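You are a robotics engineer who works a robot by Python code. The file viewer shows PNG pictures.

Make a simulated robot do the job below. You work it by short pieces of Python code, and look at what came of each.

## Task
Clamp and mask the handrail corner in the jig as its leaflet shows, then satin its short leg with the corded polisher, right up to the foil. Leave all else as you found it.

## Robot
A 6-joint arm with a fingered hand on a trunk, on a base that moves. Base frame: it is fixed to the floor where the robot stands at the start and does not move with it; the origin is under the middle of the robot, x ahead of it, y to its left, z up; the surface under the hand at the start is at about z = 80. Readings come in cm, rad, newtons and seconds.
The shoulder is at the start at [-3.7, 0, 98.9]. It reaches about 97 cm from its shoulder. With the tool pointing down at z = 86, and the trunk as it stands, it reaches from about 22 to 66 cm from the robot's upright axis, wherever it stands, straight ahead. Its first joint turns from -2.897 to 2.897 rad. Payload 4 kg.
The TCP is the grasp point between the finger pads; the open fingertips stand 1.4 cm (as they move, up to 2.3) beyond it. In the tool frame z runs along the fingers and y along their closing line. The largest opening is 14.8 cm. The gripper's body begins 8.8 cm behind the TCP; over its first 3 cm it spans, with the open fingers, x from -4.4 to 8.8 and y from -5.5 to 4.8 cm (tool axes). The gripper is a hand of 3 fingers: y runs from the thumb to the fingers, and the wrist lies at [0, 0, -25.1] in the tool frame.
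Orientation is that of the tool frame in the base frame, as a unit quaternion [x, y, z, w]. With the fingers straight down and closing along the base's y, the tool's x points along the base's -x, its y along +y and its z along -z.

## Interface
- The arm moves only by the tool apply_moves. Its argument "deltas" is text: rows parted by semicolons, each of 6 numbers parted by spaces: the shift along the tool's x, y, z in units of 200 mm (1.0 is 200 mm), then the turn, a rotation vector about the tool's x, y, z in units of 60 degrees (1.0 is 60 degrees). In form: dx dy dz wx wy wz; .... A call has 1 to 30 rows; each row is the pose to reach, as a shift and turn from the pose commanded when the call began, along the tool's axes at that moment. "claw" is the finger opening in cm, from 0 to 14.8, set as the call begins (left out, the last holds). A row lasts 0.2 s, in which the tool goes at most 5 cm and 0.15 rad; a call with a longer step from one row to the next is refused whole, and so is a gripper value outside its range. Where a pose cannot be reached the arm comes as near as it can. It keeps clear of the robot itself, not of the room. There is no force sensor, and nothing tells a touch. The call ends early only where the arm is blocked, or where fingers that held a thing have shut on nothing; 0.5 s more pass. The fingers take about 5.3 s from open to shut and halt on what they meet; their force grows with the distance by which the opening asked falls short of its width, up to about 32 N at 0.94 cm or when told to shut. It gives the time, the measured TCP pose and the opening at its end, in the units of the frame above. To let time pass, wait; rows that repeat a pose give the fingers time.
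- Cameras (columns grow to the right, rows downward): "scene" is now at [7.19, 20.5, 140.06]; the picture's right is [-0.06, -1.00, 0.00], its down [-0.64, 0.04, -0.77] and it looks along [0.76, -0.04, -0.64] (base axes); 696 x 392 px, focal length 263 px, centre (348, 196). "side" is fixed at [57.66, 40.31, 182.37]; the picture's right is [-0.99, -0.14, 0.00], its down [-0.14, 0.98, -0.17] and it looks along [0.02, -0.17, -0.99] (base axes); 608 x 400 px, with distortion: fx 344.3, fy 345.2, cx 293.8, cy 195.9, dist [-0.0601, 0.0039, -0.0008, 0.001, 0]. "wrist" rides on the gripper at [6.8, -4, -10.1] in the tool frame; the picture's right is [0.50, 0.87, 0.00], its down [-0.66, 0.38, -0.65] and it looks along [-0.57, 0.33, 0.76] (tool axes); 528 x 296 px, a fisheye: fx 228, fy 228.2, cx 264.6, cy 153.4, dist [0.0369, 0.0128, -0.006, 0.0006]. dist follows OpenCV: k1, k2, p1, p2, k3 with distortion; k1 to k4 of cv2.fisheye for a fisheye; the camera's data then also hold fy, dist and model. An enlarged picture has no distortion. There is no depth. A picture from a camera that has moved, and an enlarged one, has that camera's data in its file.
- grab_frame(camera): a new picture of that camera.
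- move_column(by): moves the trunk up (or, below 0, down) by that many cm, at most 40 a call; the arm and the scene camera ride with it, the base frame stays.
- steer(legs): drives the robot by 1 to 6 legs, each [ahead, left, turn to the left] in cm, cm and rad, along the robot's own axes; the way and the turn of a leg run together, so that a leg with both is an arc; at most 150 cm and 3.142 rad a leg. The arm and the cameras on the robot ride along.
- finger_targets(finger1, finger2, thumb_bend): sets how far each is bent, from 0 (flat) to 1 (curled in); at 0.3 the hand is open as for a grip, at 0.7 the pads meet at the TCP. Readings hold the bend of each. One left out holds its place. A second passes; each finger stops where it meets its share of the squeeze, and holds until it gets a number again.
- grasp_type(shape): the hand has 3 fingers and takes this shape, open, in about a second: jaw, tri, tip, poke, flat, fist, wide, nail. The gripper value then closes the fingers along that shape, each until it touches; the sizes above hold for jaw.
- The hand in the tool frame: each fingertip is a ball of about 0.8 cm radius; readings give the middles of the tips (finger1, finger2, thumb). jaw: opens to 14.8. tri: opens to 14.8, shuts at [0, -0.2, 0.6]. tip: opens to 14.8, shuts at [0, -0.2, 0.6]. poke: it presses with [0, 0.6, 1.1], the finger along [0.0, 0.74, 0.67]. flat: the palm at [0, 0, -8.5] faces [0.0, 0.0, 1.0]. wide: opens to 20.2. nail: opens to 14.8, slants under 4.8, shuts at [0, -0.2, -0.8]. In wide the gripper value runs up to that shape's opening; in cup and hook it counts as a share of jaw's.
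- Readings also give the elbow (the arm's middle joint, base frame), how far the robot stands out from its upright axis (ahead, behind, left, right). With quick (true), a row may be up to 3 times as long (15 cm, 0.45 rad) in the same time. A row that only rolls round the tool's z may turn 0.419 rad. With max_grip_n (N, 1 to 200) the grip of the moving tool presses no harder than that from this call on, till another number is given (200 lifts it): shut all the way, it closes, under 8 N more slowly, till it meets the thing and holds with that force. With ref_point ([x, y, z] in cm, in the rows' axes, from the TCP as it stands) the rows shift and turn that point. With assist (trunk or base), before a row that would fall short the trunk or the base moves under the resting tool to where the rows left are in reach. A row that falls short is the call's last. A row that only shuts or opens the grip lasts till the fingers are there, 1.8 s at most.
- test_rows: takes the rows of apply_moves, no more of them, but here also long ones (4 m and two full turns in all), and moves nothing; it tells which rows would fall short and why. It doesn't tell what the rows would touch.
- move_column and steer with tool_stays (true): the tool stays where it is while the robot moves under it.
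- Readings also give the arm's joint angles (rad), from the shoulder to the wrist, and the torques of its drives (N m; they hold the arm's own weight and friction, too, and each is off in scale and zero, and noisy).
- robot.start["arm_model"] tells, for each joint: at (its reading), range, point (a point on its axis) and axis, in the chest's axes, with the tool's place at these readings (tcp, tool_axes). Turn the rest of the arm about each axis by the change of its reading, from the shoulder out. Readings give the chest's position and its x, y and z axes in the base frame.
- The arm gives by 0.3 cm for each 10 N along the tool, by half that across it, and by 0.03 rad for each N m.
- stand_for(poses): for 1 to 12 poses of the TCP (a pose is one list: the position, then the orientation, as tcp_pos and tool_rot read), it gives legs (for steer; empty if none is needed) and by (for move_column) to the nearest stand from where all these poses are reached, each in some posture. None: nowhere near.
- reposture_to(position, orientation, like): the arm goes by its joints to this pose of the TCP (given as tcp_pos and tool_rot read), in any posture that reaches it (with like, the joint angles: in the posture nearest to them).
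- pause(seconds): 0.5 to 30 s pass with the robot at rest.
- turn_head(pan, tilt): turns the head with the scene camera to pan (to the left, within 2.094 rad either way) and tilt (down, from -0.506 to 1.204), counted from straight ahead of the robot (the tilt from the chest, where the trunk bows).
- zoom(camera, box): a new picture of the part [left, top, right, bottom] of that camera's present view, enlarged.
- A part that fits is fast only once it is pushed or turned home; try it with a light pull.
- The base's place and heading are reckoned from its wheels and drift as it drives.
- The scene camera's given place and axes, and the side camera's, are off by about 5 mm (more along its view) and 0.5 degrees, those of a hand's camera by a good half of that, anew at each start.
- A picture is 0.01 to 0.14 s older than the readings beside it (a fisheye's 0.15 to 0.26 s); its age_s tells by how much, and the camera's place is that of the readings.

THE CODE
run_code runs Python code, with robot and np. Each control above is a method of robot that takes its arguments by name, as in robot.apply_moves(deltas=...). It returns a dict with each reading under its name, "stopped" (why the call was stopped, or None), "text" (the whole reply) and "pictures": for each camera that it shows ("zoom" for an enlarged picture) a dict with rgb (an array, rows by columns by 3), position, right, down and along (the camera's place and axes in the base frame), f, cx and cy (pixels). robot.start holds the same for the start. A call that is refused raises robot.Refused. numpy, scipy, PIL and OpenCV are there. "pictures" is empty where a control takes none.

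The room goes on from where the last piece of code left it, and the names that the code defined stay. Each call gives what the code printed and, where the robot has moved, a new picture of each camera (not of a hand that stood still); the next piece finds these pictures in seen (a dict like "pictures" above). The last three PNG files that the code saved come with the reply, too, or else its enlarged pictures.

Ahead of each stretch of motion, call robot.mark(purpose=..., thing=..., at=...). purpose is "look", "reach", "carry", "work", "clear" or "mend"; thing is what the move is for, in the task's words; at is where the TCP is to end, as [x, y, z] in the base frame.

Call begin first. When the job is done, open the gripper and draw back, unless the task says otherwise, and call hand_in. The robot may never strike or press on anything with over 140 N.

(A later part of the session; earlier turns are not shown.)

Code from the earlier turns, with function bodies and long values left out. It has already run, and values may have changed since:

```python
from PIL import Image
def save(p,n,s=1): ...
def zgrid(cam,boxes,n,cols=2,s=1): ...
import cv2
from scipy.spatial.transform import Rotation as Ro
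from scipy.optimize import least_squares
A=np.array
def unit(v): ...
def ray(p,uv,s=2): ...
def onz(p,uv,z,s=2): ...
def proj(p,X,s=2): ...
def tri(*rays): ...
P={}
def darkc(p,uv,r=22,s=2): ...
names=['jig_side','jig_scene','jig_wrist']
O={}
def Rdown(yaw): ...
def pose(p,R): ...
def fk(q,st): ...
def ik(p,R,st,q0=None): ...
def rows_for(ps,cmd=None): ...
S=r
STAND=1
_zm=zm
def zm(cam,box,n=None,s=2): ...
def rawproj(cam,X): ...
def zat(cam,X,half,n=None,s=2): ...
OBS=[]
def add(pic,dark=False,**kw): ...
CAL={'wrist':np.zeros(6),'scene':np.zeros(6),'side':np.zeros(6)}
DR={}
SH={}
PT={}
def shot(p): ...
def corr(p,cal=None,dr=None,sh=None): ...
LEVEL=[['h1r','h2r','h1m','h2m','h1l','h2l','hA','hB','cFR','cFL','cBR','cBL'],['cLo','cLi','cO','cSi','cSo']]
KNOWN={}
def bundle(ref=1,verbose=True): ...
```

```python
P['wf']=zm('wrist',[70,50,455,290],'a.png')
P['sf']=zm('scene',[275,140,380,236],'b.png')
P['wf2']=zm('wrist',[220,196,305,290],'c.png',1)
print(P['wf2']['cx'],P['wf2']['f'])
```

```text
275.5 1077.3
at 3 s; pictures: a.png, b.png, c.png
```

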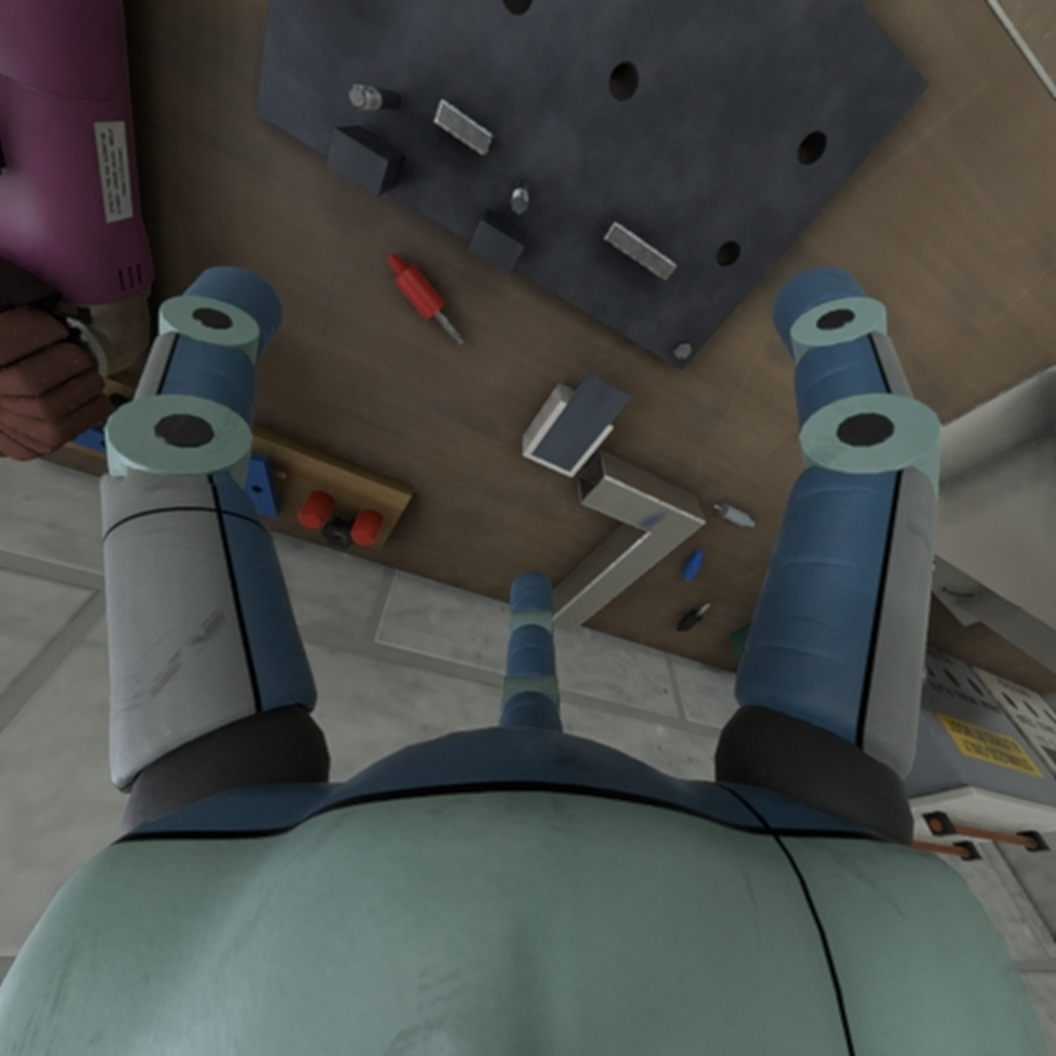

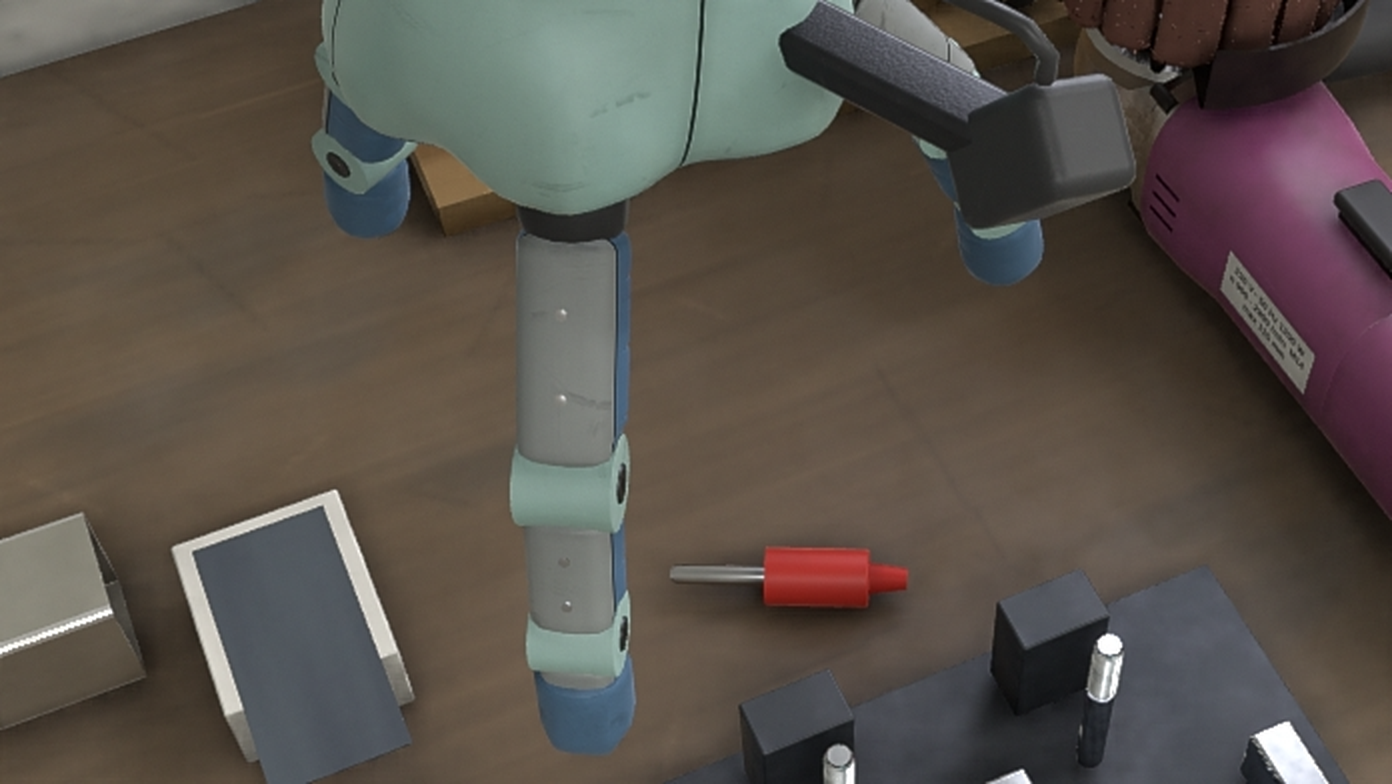

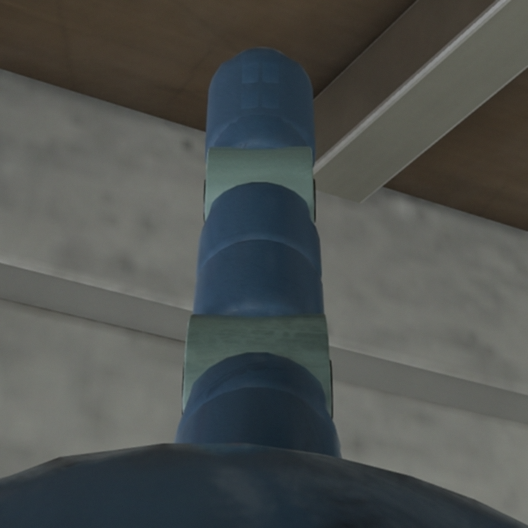

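```python
w=P['wf']
print({k:np.round(w[k],4).tolist() for k in ('position','right','down','along')})
T1=(A(S['tcp_pos']),Ro.from_quat(S['tool_rot']))
M0=Ro.from_quat([0,1,0,0]).inv().as_matrix()@np.c_[[-0.5,0.866,0],[0.6545,0.3779,0.6548],[0.5671,0.3274,-0.7558]]
Mw=np.c_[w['right'],w['down'],w['along']]
print('cam in tool',T1[1].inv().apply(w['position']-T1[0]),np.round(T1[1].inv().as_matrix()@Mw,4).tolist())
def fpt(ang,r,z,wd):
    a=np.radians(ang);return A([r*np.cos(a)-wd*np.sin(a),r*np.sin(a)+wd*np.cos(a),z])
# finger1 at 30 deg, finger2 at 150, thumb at 270
TO=[('wf',30,0,-1,(835,320)),('wf',30,1,-1,(865,429.5)),('wf',270,0,1,(211,318.5)),('wf',270,1,1,(184,430.5)),
    ('sf',30,0,-1,(624,633)),('sf',30,1,-1,(622,483)),('sf',150,0,-1,(338,164)),
    ('wf2',150,0,-1,(631,398)),('wf2',150,0,1,(408,398)),('wf2',150,1,-1,(663,770)),('wf2',150,1,1,(366,770))]
import inspect
def extra(x,cal,dr,sh):
    out=[]
    for n,ang,j,sg,uv in TO:
        X=T1[1].apply(fpt(ang,x[3*j],x[3*j+1],sg*x[3*j+2]))+T1[0]
        q=corr(P[n],cal,dr,sh if n=='sf' else {})
        out.append((proj(q,X)-uv)/(A([3,10]) if n=='wf2' else 1.5))
    return np.concatenate(out)
FP=A([7.8,-1.3,.95,7,-4,1.1])
add('wf',h1l=(623.5,80),studR=(359,96),cBR=(256,114),cFL=(928,85))
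OBS[:]=[o for o in OBS if not o[0].startswith('hlL')]
def bundle(ref=1,verbose=True):
    global FP
    from collections import Counter
    cnt=Counter(o[0] for o in OBS);pn=[k for k in cnt if cnt[k]>1 or k in KNOWN];ob=[o for o in OBS if o[0] in pn]
    pics=sorted({o[1] for o in ob});stands=sorted({P[n]['stand'] for n in pics if P[n]['cam']!='side'}-{ref})
    shots=sorted({shot(P[n]) for n in pics if P[n]['cam']!='side'})
    X0=[PT[k] if k in PT else (KNOWN[k][0] if k in KNOWN else tri(*[ray(corr(P[o[1]]),o[2]) for o in ob if o[0]==k])[0]) for k in pn]
    by={n:([pn.index(o[0]) for o in ob if o[1]==n],A([o[2] for o in ob if o[1]==n])) for n in pics}
    def un(x):
        cal={c:x[6*i:6*i+6] for i,c in enumerate(('wrist','scene','side'))};j=24
        dr={s:x[j+3*i:j+3*i+3] for i,s in enumerate(stands)};j+=3*len(stands)
        sh={s:x[j+6*i:j+6*i+6] for i,s in enumerate(shots)};j+=6*len(shots)
        return cal,dr,sh,x[j:].reshape(-1,3)
    def f(x,rep=False):
        cal,dr,sh,X=un(x);res=[extra(x[18:24],cal,{},sh)]
        if rep: print('finger res',res[0])
        for n in pics:
            q=corr(P[n],cal,dr,sh);i,uv=by[n]
            e=proj(q,X[i])-uv;res.append(e.ravel()/1.2)
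            if rep:
                for a,b in zip(i,e):
                    if np.linalg.norm(b)>3: print('  big',n,pn[a],b)
        res+=[cal['wrist']/A([.2]*3+[.004]*3),cal['scene']/A([.4,.4,.7]+[.007]*3),cal['side']/A([.7,.7,.8]+[.01]*3)]
        res+=[d/A([.6,.6,.015]) for d in dr.values()]+[s/A([.03]*3+[.001]*3) for s in sh.values()]
        for L in LEVEL:
            z=A([X[pn.index(k),2] for k in L if k in pn]);res.append((z-z.mean())/.04)
        for k,(v,s) in KNOWN.items():
            if k in pn: res.append((X[pn.index(k)]-v)/s)
        return np.concatenate(res)
    x0=np.r_[CAL['wrist'],CAL['scene'],CAL['side'],FP,np.ravel([DR.get(s,np.zeros(3)) for s in stands]),np.ravel([SH.get(s,np.zeros(6)) for s in shots]),np.ravel(X0)]
    s=least_squares(f,x0,loss='soft_l1',f_scale=2,x_scale='jac',max_nfev=20)
    cal,dr,sh,X=un(s.x);CAL.update(cal);DR.clear();DR.update(dr);SH.update(sh);PT.update({k:X[i].copy() for i,k in enumerate(pn)});FP=s.x[18:24]
    r=f(s.x,True);sd=np.sqrt(np.diag(np.linalg.inv(s.jac.T@s.jac)));SD=un(sd)[3]
    print('rms',np.sqrt((r**2).mean()),'FP',FP)
    for c in cal: print(c,cal[c][:3],np.degrees(cal[c][3:]))
    print({k:(v[:2],np.degrees(v[2]).round(2)) for k,v in dr.items()})
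    for i,k in enumerate(pn):
        if verbose is True or (verbose and k in verbose): print(k,PT[k],SD[i])
bundle()
```

```text
{'position': [49.27, -8.3, 112.22], 'right': [-0.3583, 0.9336, 0.001], 'down': [0.707, 0.2706, 0.6535], 'along': [0.6098, 0.2349, -0.757]}
cam in tool [  6.85  -3.86 -10.15] [[0.4991, -0.6563, -0.5658], [0.8665, 0.3773, 0.3269], [-0.001, -0.6535, 0.757]]
finger res [-0.37 -0.34 -1.57 -0.21  2.74  0.43 -1.27 -0.27  0.84  0.7   0.49 -0.09 -1.48 -2.45 -1.16  0.24 -0.11  0.34 -1.58  0.51  1.16  0.69]
rms 0.6044791642964918 FP [ 7.97 -1.47  0.87  6.79 -4.7   0.93]
wrist [ 0.07 -0.11 -0.22] [-0.02  0.41  0.04]
scene [ 0.51 -0.18  0.35] [0.04 0.05 0.17]
side [-0.12 -0.43 -0.01] [ 0.16 -0.06 -0.04]
{0: (array([-0.09,  0.16]), np.float64(-0.24))}
h1r [ 44.27 -16.84  81.33] [0.09 0.1  0.28]
h2r [ 39.13 -16.05  81.33] [0.11 0.09 0.28]
h1m [ 45.24 -10.42  81.33] [0.09 0.08 0.28]
h2m [40.11 -9.64 81.32] [0.11 0.07 0.28]
h1l [46.22 -4.02 81.33] [0.09 0.06 0.28]
h2l [41.08 -3.22 81.33] [0.11 0.06 0.28]
hA [51.2   6.65 81.33] [0.09 0.08 0.28]
hB [44.76  7.64 81.33] [0.1  0.08 0.28]
cFR [ 35.59 -19.48  81.32] [0.12 0.11 0.28]
cFL [40.31 11.53 81.29] [0.12 0.1  0.28]
cBR [ 54.78 -22.42  81.34] [0.08 0.12 0.28]
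cBL [59.54  8.63 81.32] [0.09 0.09 0.28]
boltF [ 37.05 -18.49  81.69] [0.12 0.11 0.28]
boltB [58.02  7.55 81.8 ] [0.09 0.09 0.28]
studR [ 51.41 -15.37  87.81] [0.08 0.09 0.26]
studL [52.68 -7.56 87.65] [0.07 0.05 0.27]
fFR [61.69  1.18 83.3 ] [0.09 0.07 0.28]
fFL [62.29  5.21 83.28] [0.09 0.08 0.28]
fBL [71.17  3.86 83.23] [0.12 0.08 0.28]
fBR [70.55 -0.2  83.2 ] [0.12 0.07 0.28]
bBL [71.72  4.29 83.16] [0.12 0.08 0.28]
bBR [70.94 -0.76 83.13] [0.12 0.07 0.28]
cLo [95.48 14.93 84.17] [0.24 0.14 0.28]
cLi [94.88 11.17 84.17] [0.23 0.13 0.28]
cO [71.65 18.63 84.13] [0.13 0.13 0.28]
cSi [73.64  6.09 84.13] [0.13 0.09 0.28]
cSo [69.8   6.7  84.15] [0.11 0.09 0.28]
pin1 [ 84.33 -17.25  84.92] [0.18 0.11 0.27]
pin2 [ 85.27 -12.38  84.85] [0.18 0.1  0.27]
knob1 [ 87.29 -14.8   83.84] [0.2  0.11 0.28]
strap1 [ 83.23 -22.46  83.5 ] [0.18 0.13 0.28]
tFL [80.76 -9.06 81.92] [0.17 0.09 0.29]
tBL [ 90.69 -10.76  81.77] [0.21 0.1  0.29]
s1FL [ 79.4  -21.76  83.57] [0.16 0.13 0.28]
s1BL [ 86.61 -20.74  83.48] [0.2  0.13 0.28]
at 3 s; pictures: none, as the robot has not moved
```

```python
from scipy.spatial.transform import Slerp
CMD=[A(S['tcp_pos'],float),Ro.from_quat(S['tool_rot'])]
def path(wps,v=4.2,w=0.13,blend=3.0,ease=True,start=None):
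    # wps: list of (pos,R); rounded corners, eased ends
    pts=[tuple(start or CMD)]+[(A(p,float),R) for p,R in wps]
    L=[max(np.linalg.norm(b[0]-a[0]),(a[1].inv()*b[1]).magnitude()*v/w,1e-4) for a,b in zip(pts,pts[1:])]
    s=np.r_[0,np.cumsum(L)];Pp=A([p for p,_ in pts]);sl=Slerp(s,Ro.concatenate([R for _,R in pts]))
    lin=lambda t:A([np.interp(t,s,Pp[:,i]) for i in range(3)])
    def at(t):
        for i in range(1,len(s)-1):
            b=min(blend,L[i-1]/2,L[i]/2)
            if abs(t-s[i])<b:
                u=(t-s[i]+b)/(2*b);return (1-u)**2*lin(s[i]-b)+2*u*(1-u)*Pp[i]+u*u*lin(s[i]+b)
        return lin(t)
    n=1
    while True:
        k=np.arange(n);sp=np.minimum(1,np.minimum((k+1)/3,(n-k)/3)) if ease else np.ones(n)
        if sp.sum()*v>=s[-1]:break
        n+=1
    ts=np.minimum(np.cumsum(sp)/sp.sum()*s[-1],s[-1])
    return [(at(t),sl(t)) for t in ts]
LOG=[]
def show(r):
    R=Ro.from_quat(r['tool_rot'])
    print('t',r['time_s'],'tcp',r['tcp_pos'],'err',A(r['tcp_pos'])-CMD[0],'rot',np.degrees((R*CMD[1].inv()).as_rotvec()),'w',r['gripper_width'],'stopped',r['stopped'])
    print('  bend',r['bend'],'tips',r['fingertips'],'\n  q',r['joint angles'],'tau',r['joint torques'],'chest',r['chest position'])
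def run(ps,quiet=False,**kw):
    global S
    for i in range(0,len(ps),30):
        ch=ps[i:i+30]
        r=robot.apply_moves(deltas=rows_for(ch),**kw);S=r;LOG.append({k:v for k,v in r.items() if k!='pictures'})
        CMD[0],CMD[1]=A(ch[-1][0],float),ch[-1][1]
        if r['stopped']:
            print(r['text']);raise RuntimeError('stopped')
    if not quiet: show(r)
    return r
def go(wps,v=4.2,w=0.13,blend=3.0,**kw): return run(path(wps,v,w,blend),**kw)
def grip(c,n=1,**kw): return run([tuple(CMD)]*n,claw=c,**kw)
def tool(r=None): r=r or S; return A(r['tcp_pos'],float),Ro.from_quat(r['tool_rot'])
def tips(r=None): r=r or S; p,R=tool(r); return R.apply(A(r['fingertips']))+p
def mark(pu,th,at): robot.mark(purpose=pu,thing=th,at=[round(float(x),1) for x in at])
mark('reach','red pin',[84.3,-17.25,84.7])
go([((80,-16,93),Rdown(-42)),((84.33,-17.25,89),Rdown(-45))],v=3,claw=4.0)
print(tips())
P['w2']=zm('wrist',[150,20,380,250],'a.png')
P['tray_sc']=zat('scene',(83,-22,83),15,'b.png')
```

```text
t 6.5 tcp [84.23, -17.12, 88.77] err [-0.1   0.13 -0.23] rot [ 0.06 -0.15  0.08] w 3.92 stopped None
  bend [0.59, 0.59, 0.6] tips [[2.35, 1.4, 0.63], [-2.33, 1.34, 0.58], [0.01, -2.75, 0.57]] 
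  q [-0.04, 0.695, 0.0, 0.937, -0.007, 1.307, -0.902] tau [0.12, -34.93, 0.75, -10.38, -0.04, 0.18, -0.04] chest [15.76, -9.02, 99.43]
[[ 83.56 -14.47  88.14]
 [ 86.83 -17.82  88.2 ]
 [ 82.28 -19.06  88.19]]
at 7 s; pictures: scene, wrist, side, a.png, b.png
```

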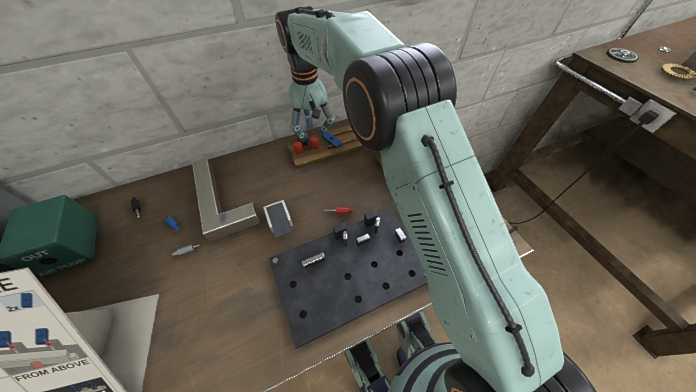

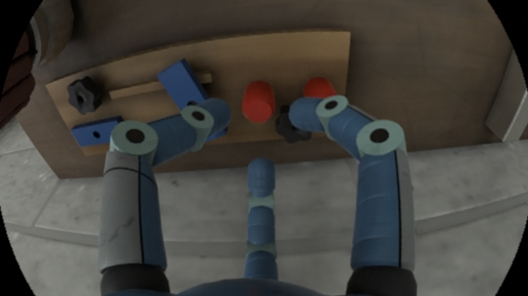

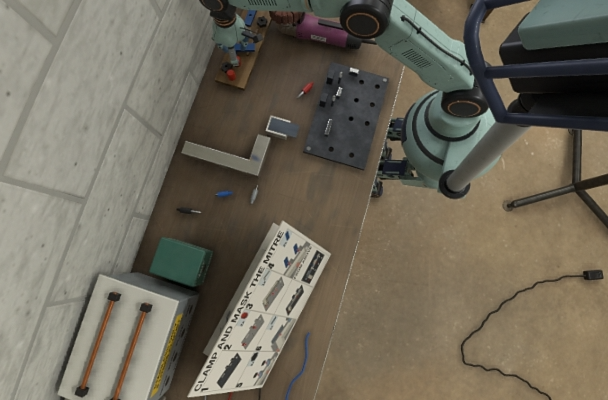

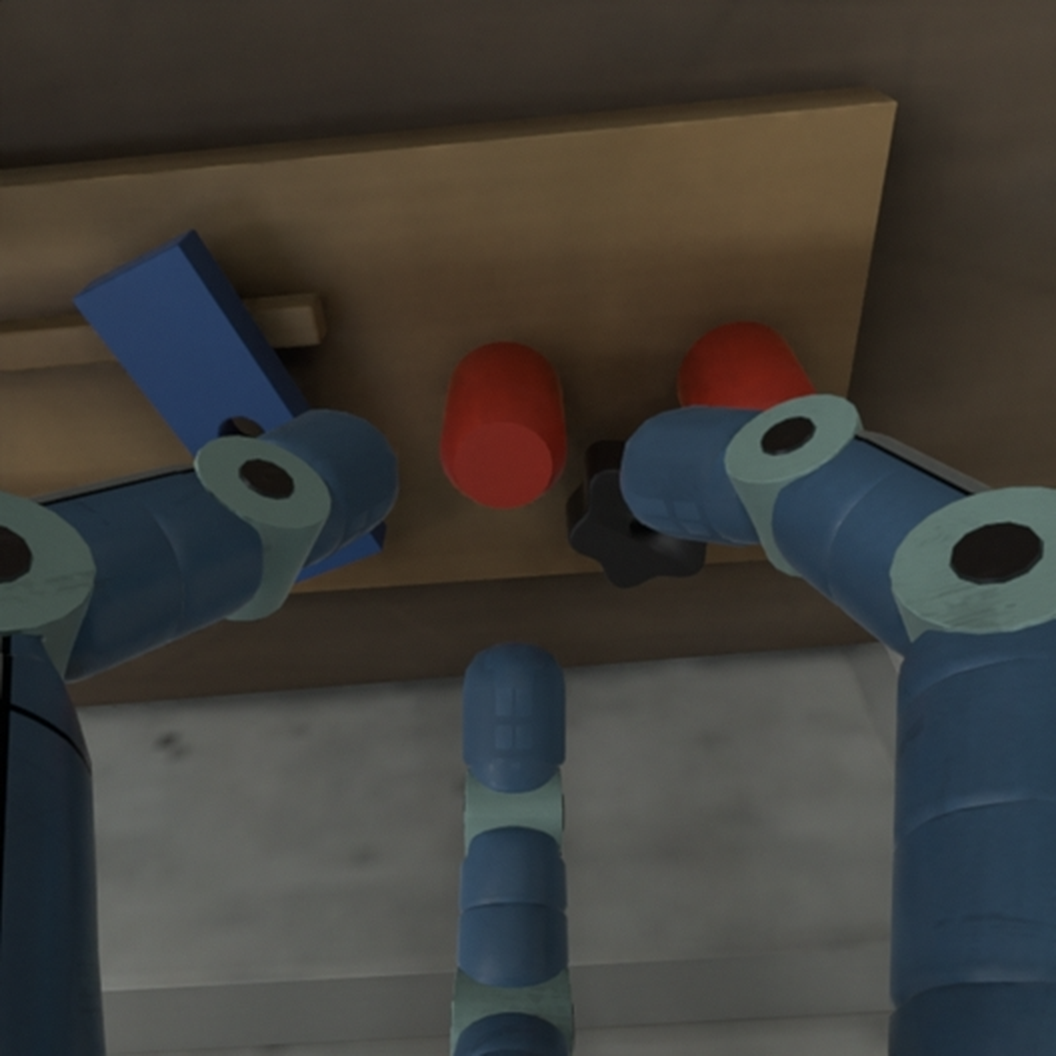

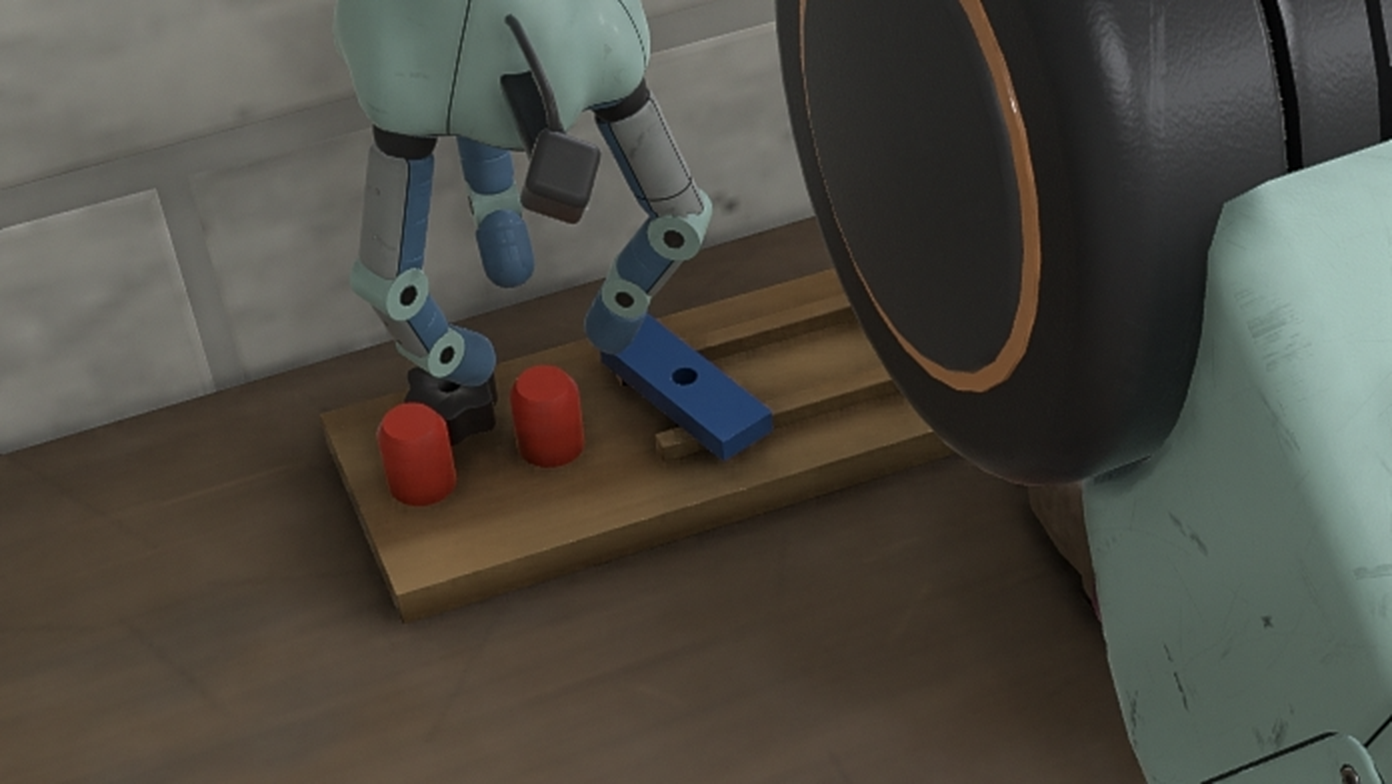

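```python
add('w2',pin1=(503,465),tFL=(897,102),s1FL=(177,243),s1FR=(72,300))
add('tray_sc',pin1=(545,387),pin2=(412,424),knob1=(451,385),strap1=(684,376),tFL=(397,598),tBL=(320,415),s1FL=(725,442),s1FR=(773,411))
add('tray_side',s1FR=(692,380))
bundle(verbose=['pin1','pin2','knob1','strap1','hB','h1m','tFL','studL','studR'])
P['w2b']=zm('wrist',[45,60,135,165],'a.png')
```

```text
finger res [ 1.36 -0.43 -1.34 -0.1   1.96  0.2  -0.81 -0.52  0.12 -0.15  0.42 -0.08 -0.47  0.56 -0.44  0.7   0.26  0.77 -0.26  0.7   0.43  0.82]
rms 0.5056246837194811 FP [ 7.86 -1.5   0.86  6.68 -4.66  0.94]
wrist [ 0.08 -0.11 -0.03] [-0.03  0.3  -0.02]
scene [ 0.54 -0.24  0.42] [0.07 0.03 0.24]
side [ 0.03 -0.52 -0.54] [ 0.06 -0.31 -0.01]
{0: (array([-0.23,  0.13]), np.float64(-0.27))}
h1m [ 45.43 -10.59  80.92] [0.07 0.06 0.21]
hB [44.96  7.59 80.93] [0.07 0.06 0.21]
studR [ 51.62 -15.57  87.48] [0.06 0.06 0.21]
studL [52.89 -7.69 87.39] [0.05 0.04 0.22]
pin1 [ 84.86 -17.54  84.57] [0.07 0.04 0.2 ]
pin2 [ 85.78 -12.62  84.5 ] [0.08 0.05 0.2 ]
knob1 [ 87.83 -15.09  83.5 ] [0.09 0.05 0.2 ]
strap1 [ 83.75 -22.8   83.17] [0.09 0.06 0.21]
tFL [81.33 -9.28 81.45] [0.06 0.04 0.19]
at 7 s; pictures: a.png
```

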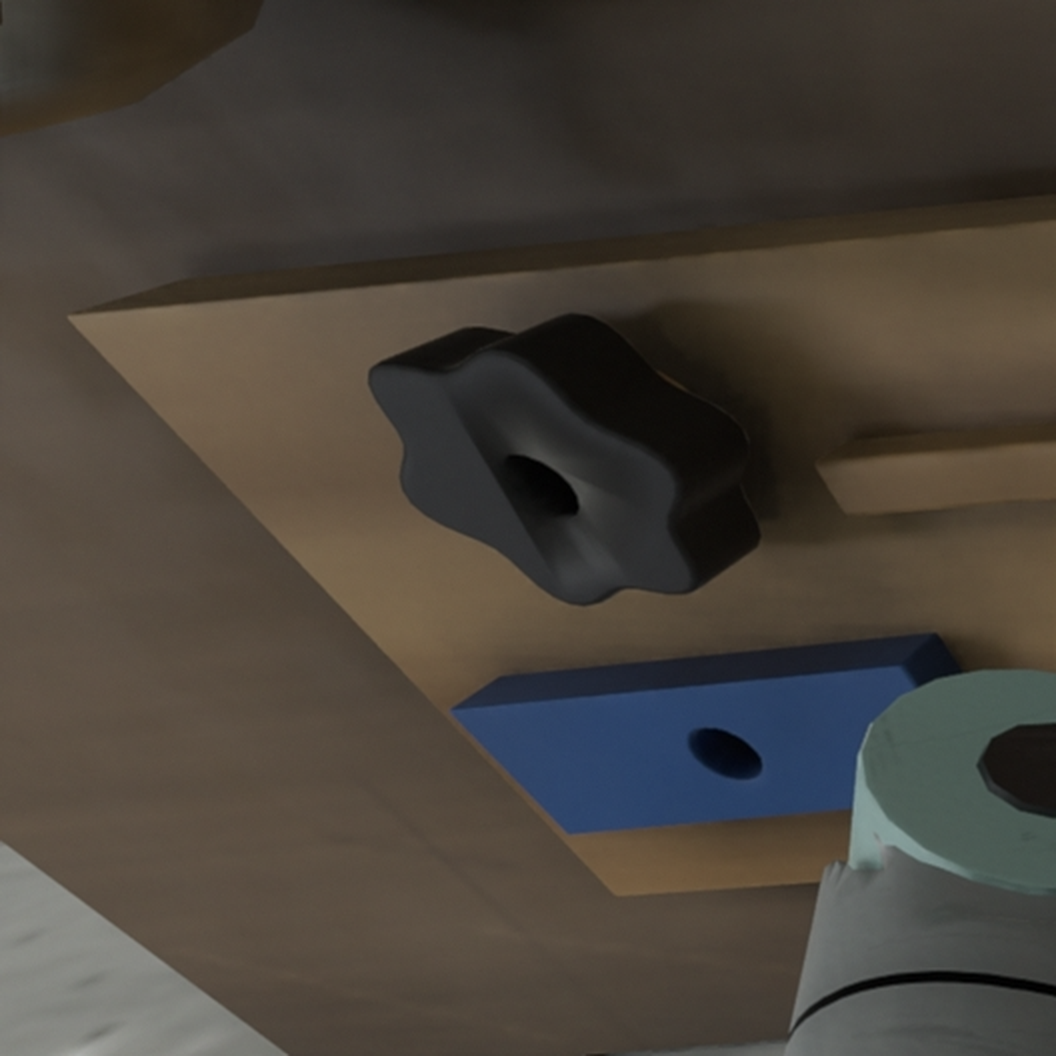

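```python
add('w2b',knob2=(540,485),strap2=(725,754),s2FR=(450,710),s2BR=(569,835),s2FL=(901,665),tBR=(617,897))
add('tray_side',knob2=(752,186),strap2=(655,137),s2FR=(713,67),s2BR=(655,54),s2FL=(657,225),s2BL=(598,210),tBR=(622,25))
add('pol_sc2',strap2=(445,130),s2BL=(372,138),s2FL=(389,164))
def comp(p,R=None):
    m,Rm=tool()
    return (A(p,float)-(m-CMD[0]), CMD[1] if R is None else (CMD[1]*Rm.inv())*R)
t=comp((84.86,-17.54,83.9),Rdown(-45))
go([(t[0]+[0,0,2.5],t[1]),t],v=2,blend=1)
grip(0,max_grip_n=15)
print(tips(),tips().mean(0))
mark('carry','red pin',[45.0,7.6,83.4])
go([(CMD[0]+[0,0,4.5],CMD[1])],v=1.5)
P['h1']=zm('wrist',[190,70,335,215],'a.png')
P['h1s']=zat('scene',tool()[0]-[0,0,2],5,'b.png')
```

```text
t 8.0 tcp [85.03, -17.6, 84.06] err [ 0.07  0.07 -0.07] rot [ 0.19 -0.45  0.16] w 3.92 stopped None
  bend [0.59, 0.59, 0.6] tips [[2.35, 1.4, 0.63], [-2.33, 1.34, 0.58], [0.01, -2.75, 0.57]] 
  q [-0.035, 0.759, 0.0, 0.955, -0.005, 1.223, -0.908] tau [0.6, -35.38, 0.91, -10.74, -0.02, 0.28, -0.09] chest [15.76, -9.02, 99.43]
t 9.5 tcp [85.02, -17.6, 84.05] err [ 0.06  0.07 -0.08] rot [ 0.19 -0.45  0.16] w 2.2 stopped None
  bend [0.64, 0.66, 0.64] tips [[1.6, 0.99, 0.62], [-1.47, 0.82, 0.52], [-0.02, -1.77, 0.65]] 
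  q [-0.035, 0.757, 0.0, 0.955, -0.005, 1.223, -0.908] tau [0.43, -35.06, 0.59, -11.05, 0.0, 0.22, 0.03] chest [15.76, -9.03, 99.43]
[[ 84.59 -15.77  83.43]
 [ 86.64 -18.06  83.54]
 [ 83.79 -18.87  83.39]] [ 85.01 -17.56  83.45]
t 10.9 tcp [85.01, -17.75, 88.63] err [ 0.05 -0.08 -0.  ] rot [ 0.19 -0.45  0.16] w 2.2 stopped None
  bend [0.64, 0.66, 0.64] tips [[1.6, 0.99, 0.62], [-1.47, 0.82, 0.52], [0.01, -1.77, 0.55]] 
  q [-0.033, 0.726, 0.0, 0.885, -0.005, 1.326, -0.909] tau [0.04, -36.55, 0.73, -10.82, -0.01, 0.17, -0.02] chest [15.77, -9.03, 99.43]
at 11 s; pictures: scene, wrist, side, a.png, b.png
```

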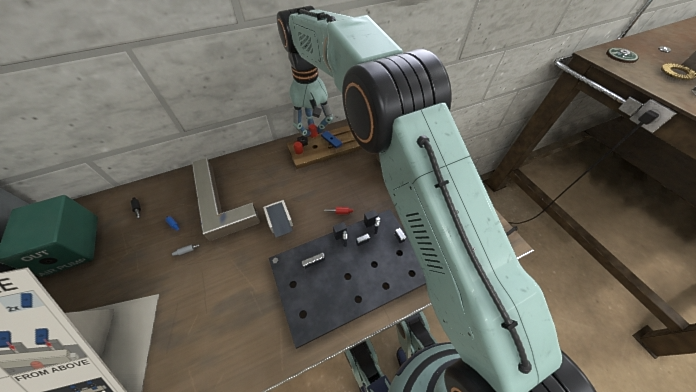

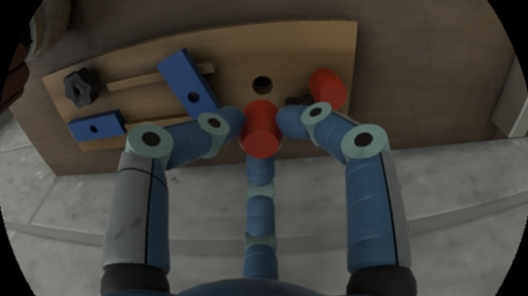

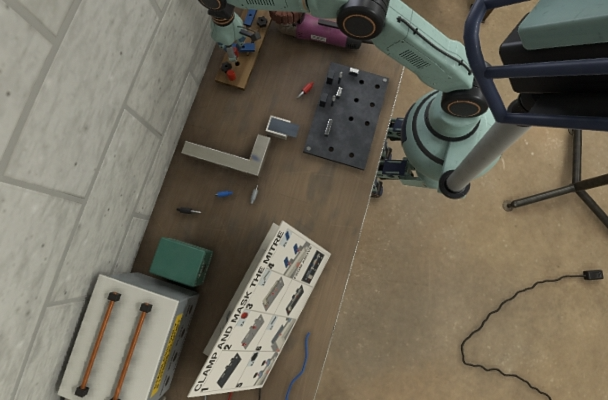

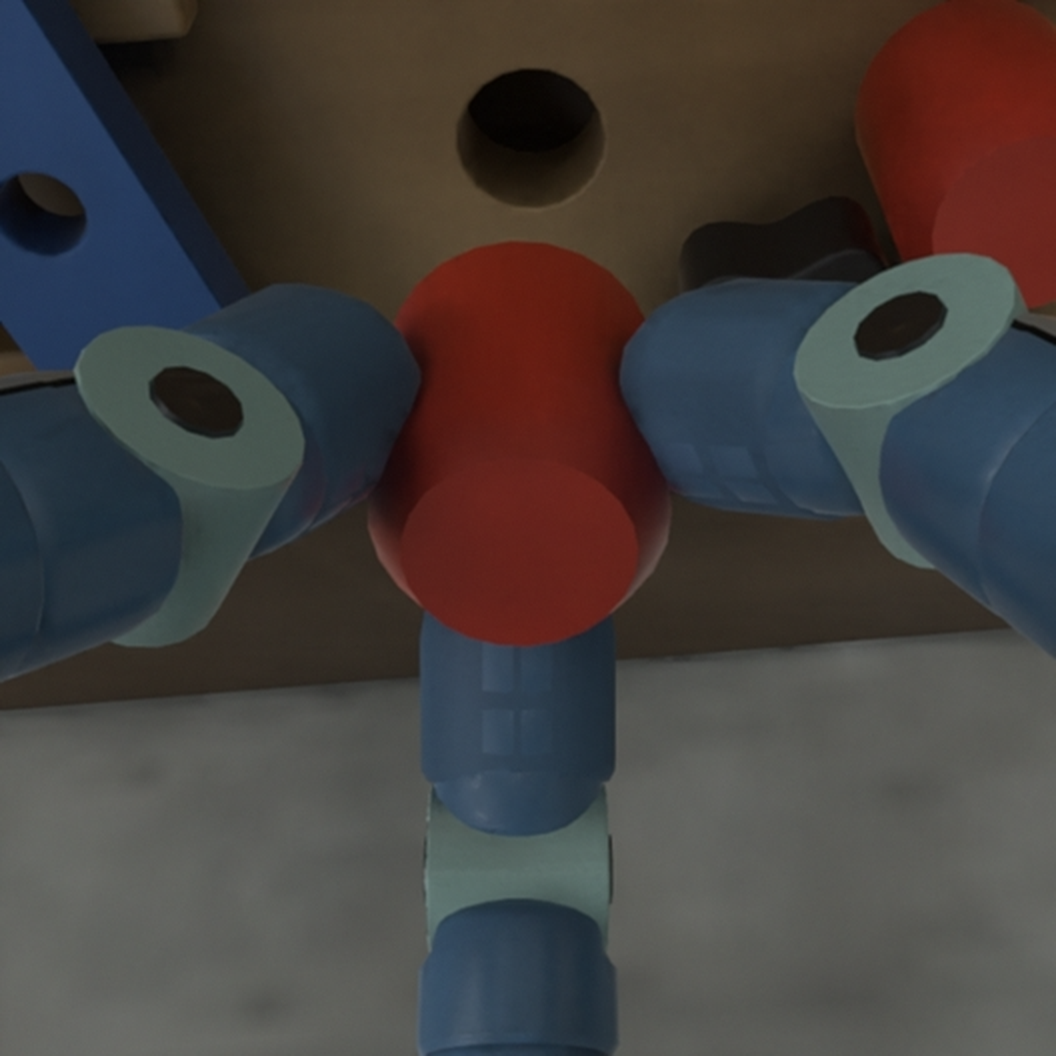

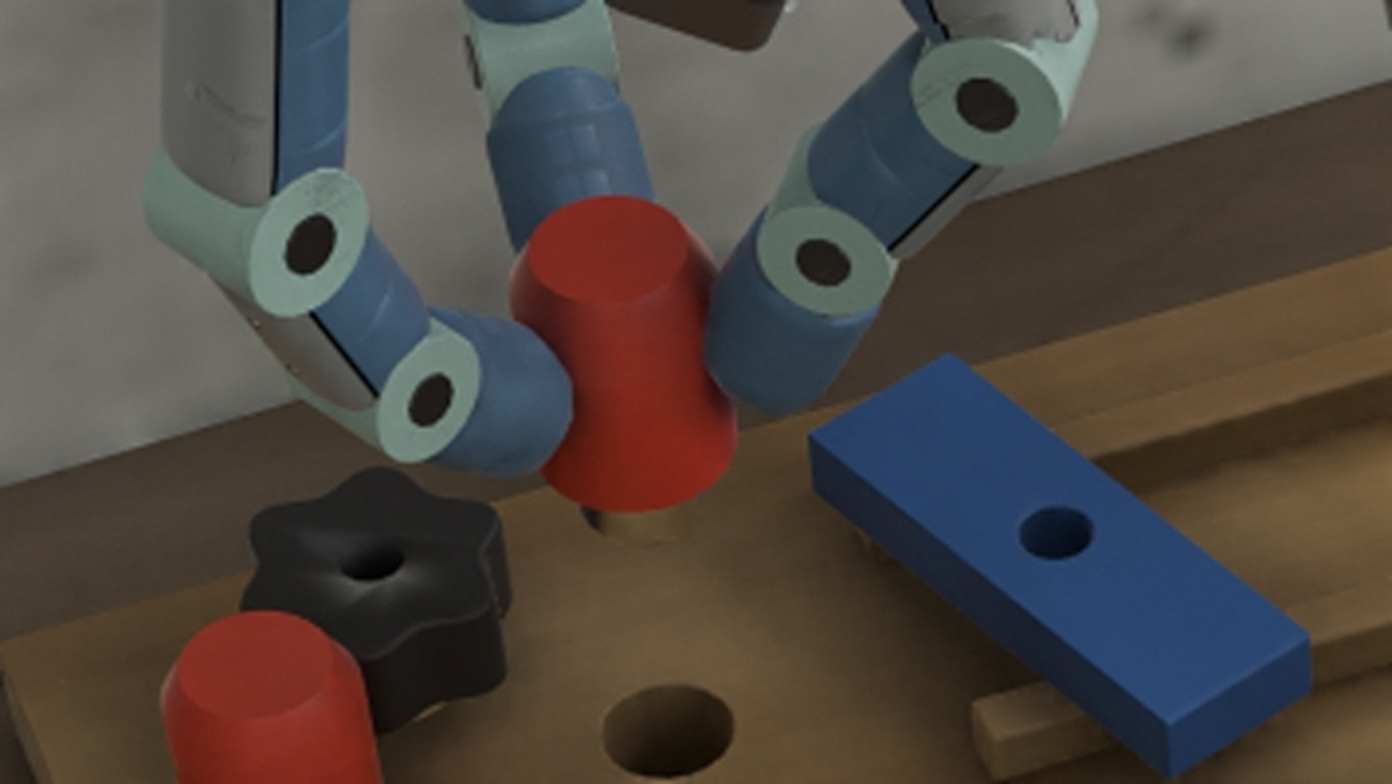

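```python
def circ(c,r,ax=(0,0,1),n=48):
    ax=unit(ax);a=unit(np.cross(ax,[1,.2,.1]));b=np.cross(ax,a);t=np.linspace(0,2*np.pi,n+1)
    return A(c)+r*(np.outer(np.cos(t),a)+np.outer(np.sin(t),b))
def over(p,lines,n,s=2,cols=None,raw=False):
    q=p if raw else corr(p);im=cv2.resize(p['rgb'],None,fx=s,fy=s,interpolation=cv2.INTER_CUBIC)
    for i,L in enumerate(lines):
        uv=proj(q,A(L,float),s)-.5
        c=cols[i] if cols else [(0,255,0),(255,255,0),(0,255,255),(255,0,255)][i%4]
        cv2.polylines(im,[np.round(uv*16).astype(np.int32)],False,c,1,cv2.LINE_AA,4)
    Image.fromarray(im).save(n)
def cray(n,uv,s=2): return ray(corr(P[n] if isinstance(n,str) else n),uv,s)
def conz(n,uv,z,s=2): return onz(corr(P[n] if isinstance(n,str) else n),uv,z,s)
def intool(X,r=None): p,R=tool(r); return R.inv().apply(A(X)-p)
def inbase(x,r=None): p,R=tool(r); return R.apply(A(x,float))+p
top,e=tri(cray('h1',(521,551)),cray('h1s',(608,250)));print(top,e,intool(top))
def fitcirc(obs,c0,r0,ax=(0,0,1),fixr=False,fixz=False):
    ax=unit(ax);rs=[cray(n,uv) for n,L in obs for uv in L]
    def f(x):
        o=[np.linalg.norm(a+d*((x[:3]-a)@ax)/(d@ax)-x[:3])-x[3] for a,d in rs]
        return np.r_[o,(x[3]-r0)*(10 if fixr else .001),(x[2]-c0[2])*(10 if fixz else .001)]
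    s=least_squares(f,np.r_[c0,r0]);return s.x[:3],s.x[3],np.abs(s.fun).max()
c,r_,e=fitcirc([('h1',[(523,241),(400,310),(455,258),(590,258),(640,310)]),('h1s',[(545,475),(585,503),(635,511),(690,500),(728,465),(736,430)])],top-[0,0,3],1.15)
print(c,r_,e,intool(c))
pin_top,pin_bot=intool(top),intool(c)
add('h1',th1=(531,137),strap1=(41,214));add('h1s',th1=(668,731),strap1=(1056,532),knob1=(371,562),s1FL=(1171,727),s1FR=(1311,636),s1BL=(808,437),s1BR=(948,352))
add('tray_side',s1BR=(504,383))
go([((78,-12,92),Rdown(-40)),((50,5,90),Rdown(0)),((44.96,7.59,86.3),Rdown(0))])
P['h2']=zm('wrist',[190,50,335,195]);P['h2w']=zm('wrist',[70,0,455,240],'c.png')
P['h2s']=zat('side',tool()[0]-[0,0,4],6)
L=[circ(inbase(pin_top),.8),circ(inbase(pin_bot),r_),circ(PT['hB'],.77)]
over(P['h2'],L,'a.png');over(P['h2s'],L,'b.png')
```

```text
[ 84.33 -17.5   89.72] [0.13, 0.13] [ 0.66 -0.3  -1.09]
[ 84.52 -17.56  86.64] 1.2049921142975693 0.11395777985154898 [ 0.48 -0.23  1.99]
t 14.1 tcp [44.73, 7.51, 86.33] err [-0.23 -0.08  0.03] rot [0.   0.   0.11] w 2.21 stopped None
  bend [0.64, 0.66, 0.64] tips [[1.6, 0.99, 0.62], [-1.27, 0.76, 0.47], [0.01, -1.77, 0.55]] 
  q [-0.801, -0.07, 0.0, 2.391, -0.229, 0.693, -0.759] tau [-0.04, -12.76, 0.72, -8.66, 0.03, 0.26, -0.05] chest [15.76, -9.02, 99.43]
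at 14 s; pictures: scene, wrist, side, c.png, a.png, b.png
```

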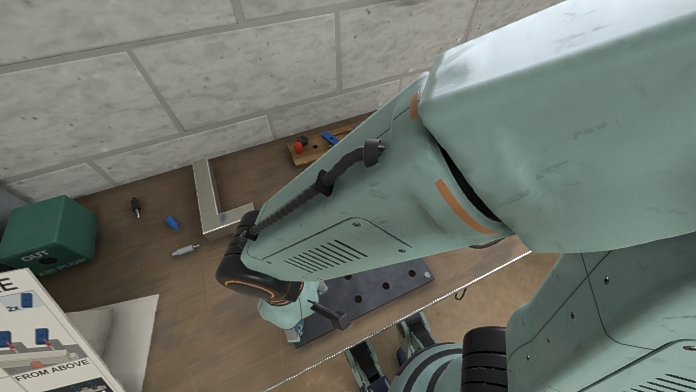

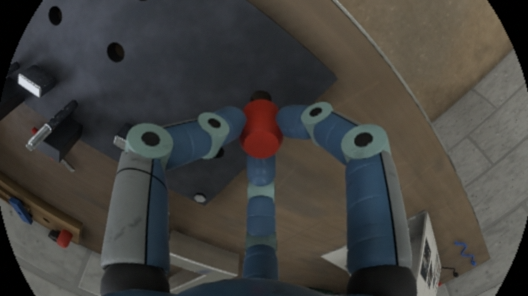

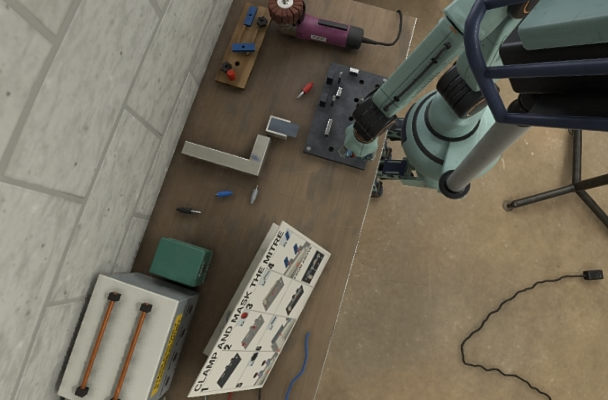

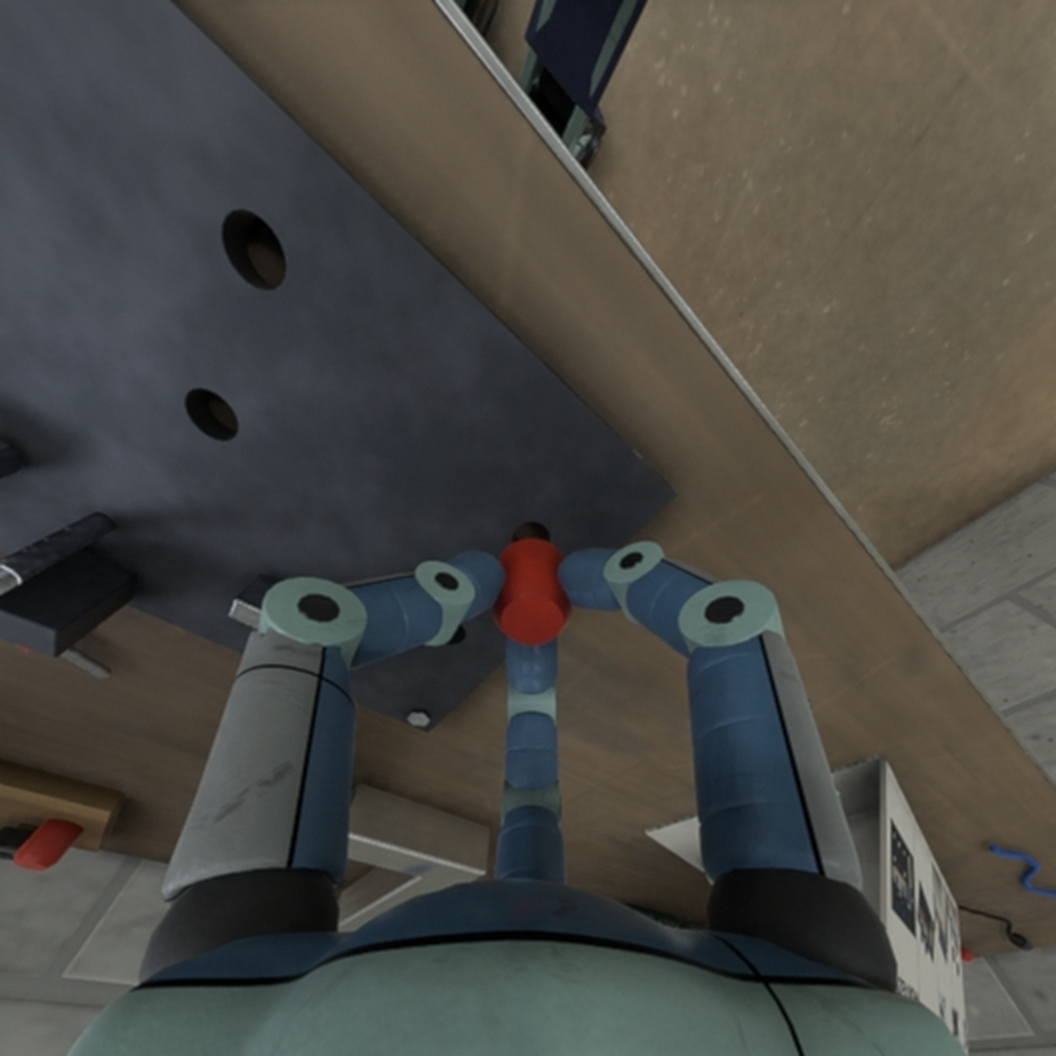

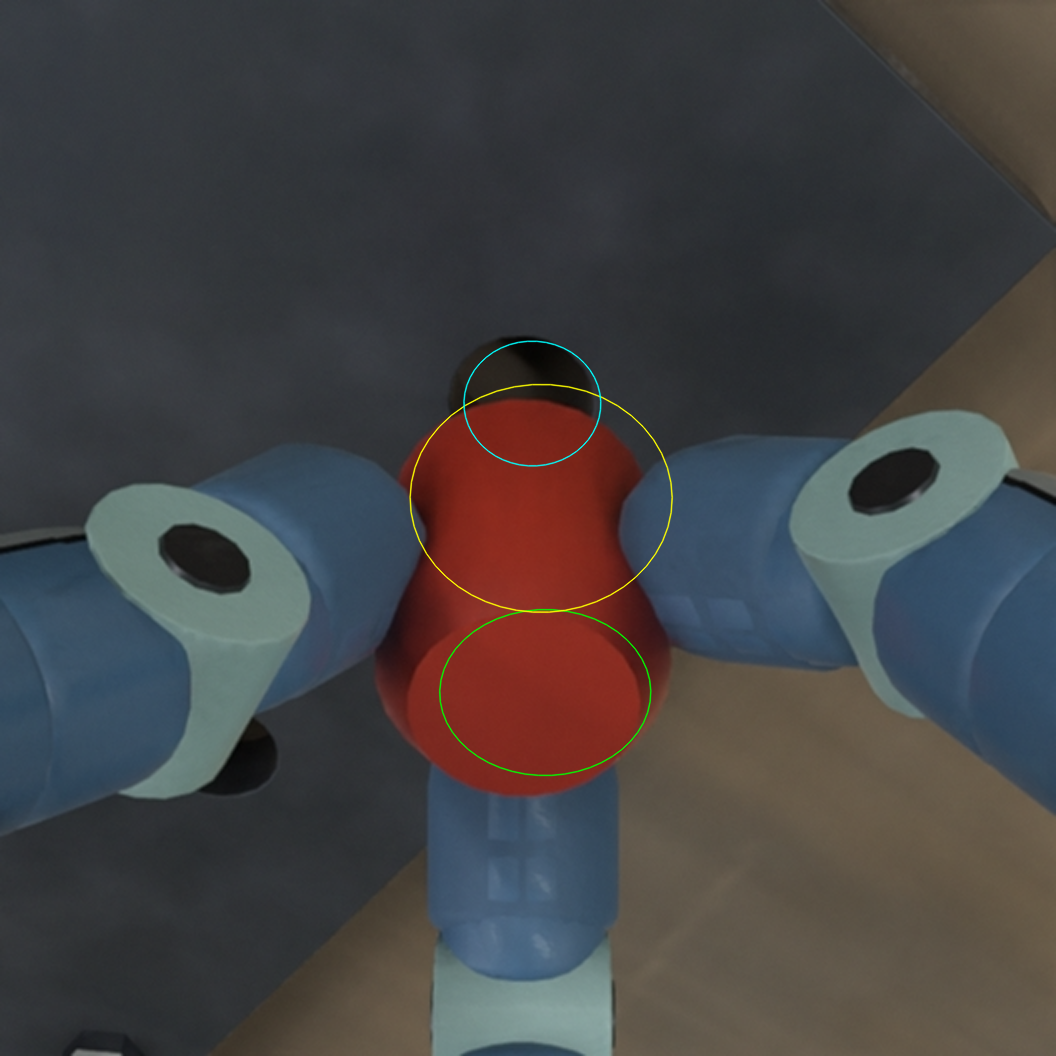

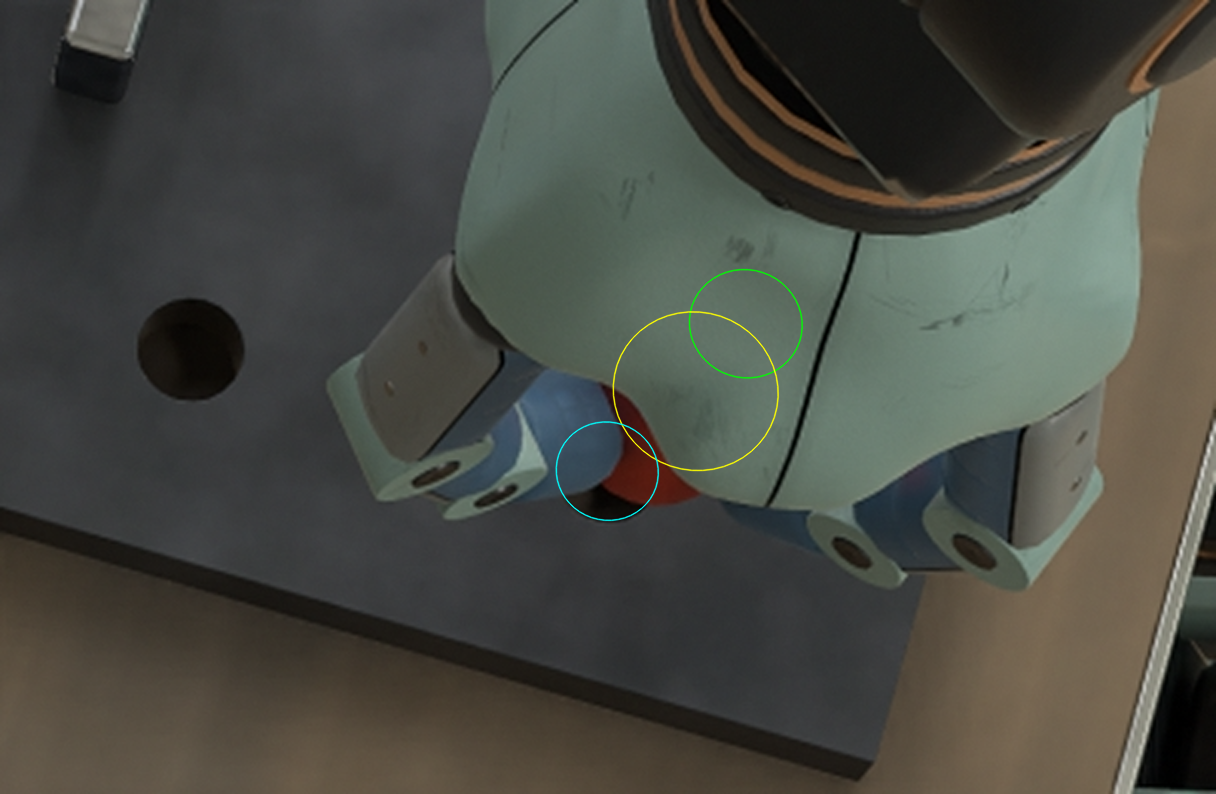

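```python
def camtool(p,r):
    t,R=tool(r);M=np.c_[p['right'],p['down'],p['along']]
    return R.inv().apply(p['position']-t),np.degrees(Ro.from_matrix(R.inv().as_matrix()@M).as_euler('zyx'))
print(camtool(P['jig_wrist'],robot.start))
print(camtool(P['w2'],LOG[0]));print(camtool(P['h1'],LOG[3]));print(camtool(P['h2'],LOG[4]))
for i in range(3):
    g=robot.grab_frame(camera='wrist');print(g.keys(),g['pictures']['wrist']['position'])
print(S['pictures']['wrist']['position'],P['h2']['position'],seen['wrist']['position'])
for r in [robot.start]+LOG: print(r['tcp_pos'],fk(r['joint angles'],r)[0]-r['tcp_pos'])
for n in ('jig_sc2','tray_sc','h1s'): print(n,P[n]['position'],np.round(P[n]['along'],4).tolist())
add('h2w',dark=30,h2l=(254,250),h1l=(212,414));add('h2w',cFL=(677,494),cBL=(428,730),boltB=(419,719))
add('h2',hB=(522,401));add('h2s',hA=(191,349),cFL=(875,763))
bundle()
```

```text
(array([  6.77,  -3.85, -10.22]), array([ 52.7 , -34.55, -23.2 ]))
(array([  6.63,  -3.86, -10.42]), array([ 52.77, -34.37, -23.38]))
(array([  6.89,  -3.96, -10.25]), array([ 52.76, -34.49, -23.16]))
(array([  6.66,  -3.92, -10.13]), array([ 52.77, -34.47, -23.22]))
dict_keys(['stopped', 'text', 'taken', 'pictures']) [38.08  3.58 96.46]
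dict_keys(['stopped', 'text', 'taken', 'pictures']) [38.08  3.58 96.46]
dict_keys(['stopped', 'text', 'taken', 'pictures']) [38.08  3.58 96.46]
Traceback (most recent call last):
  File "code21", line 8, in <module>
    print(S['pictures']['wrist']['position'],P['h2']['position'],seen['wrist']['position'])
          ~~~~~~~~~~~~~^^^^^^^^^
KeyError: 'wrist'
at 14 s; pictures: none, as the robot has not moved
```

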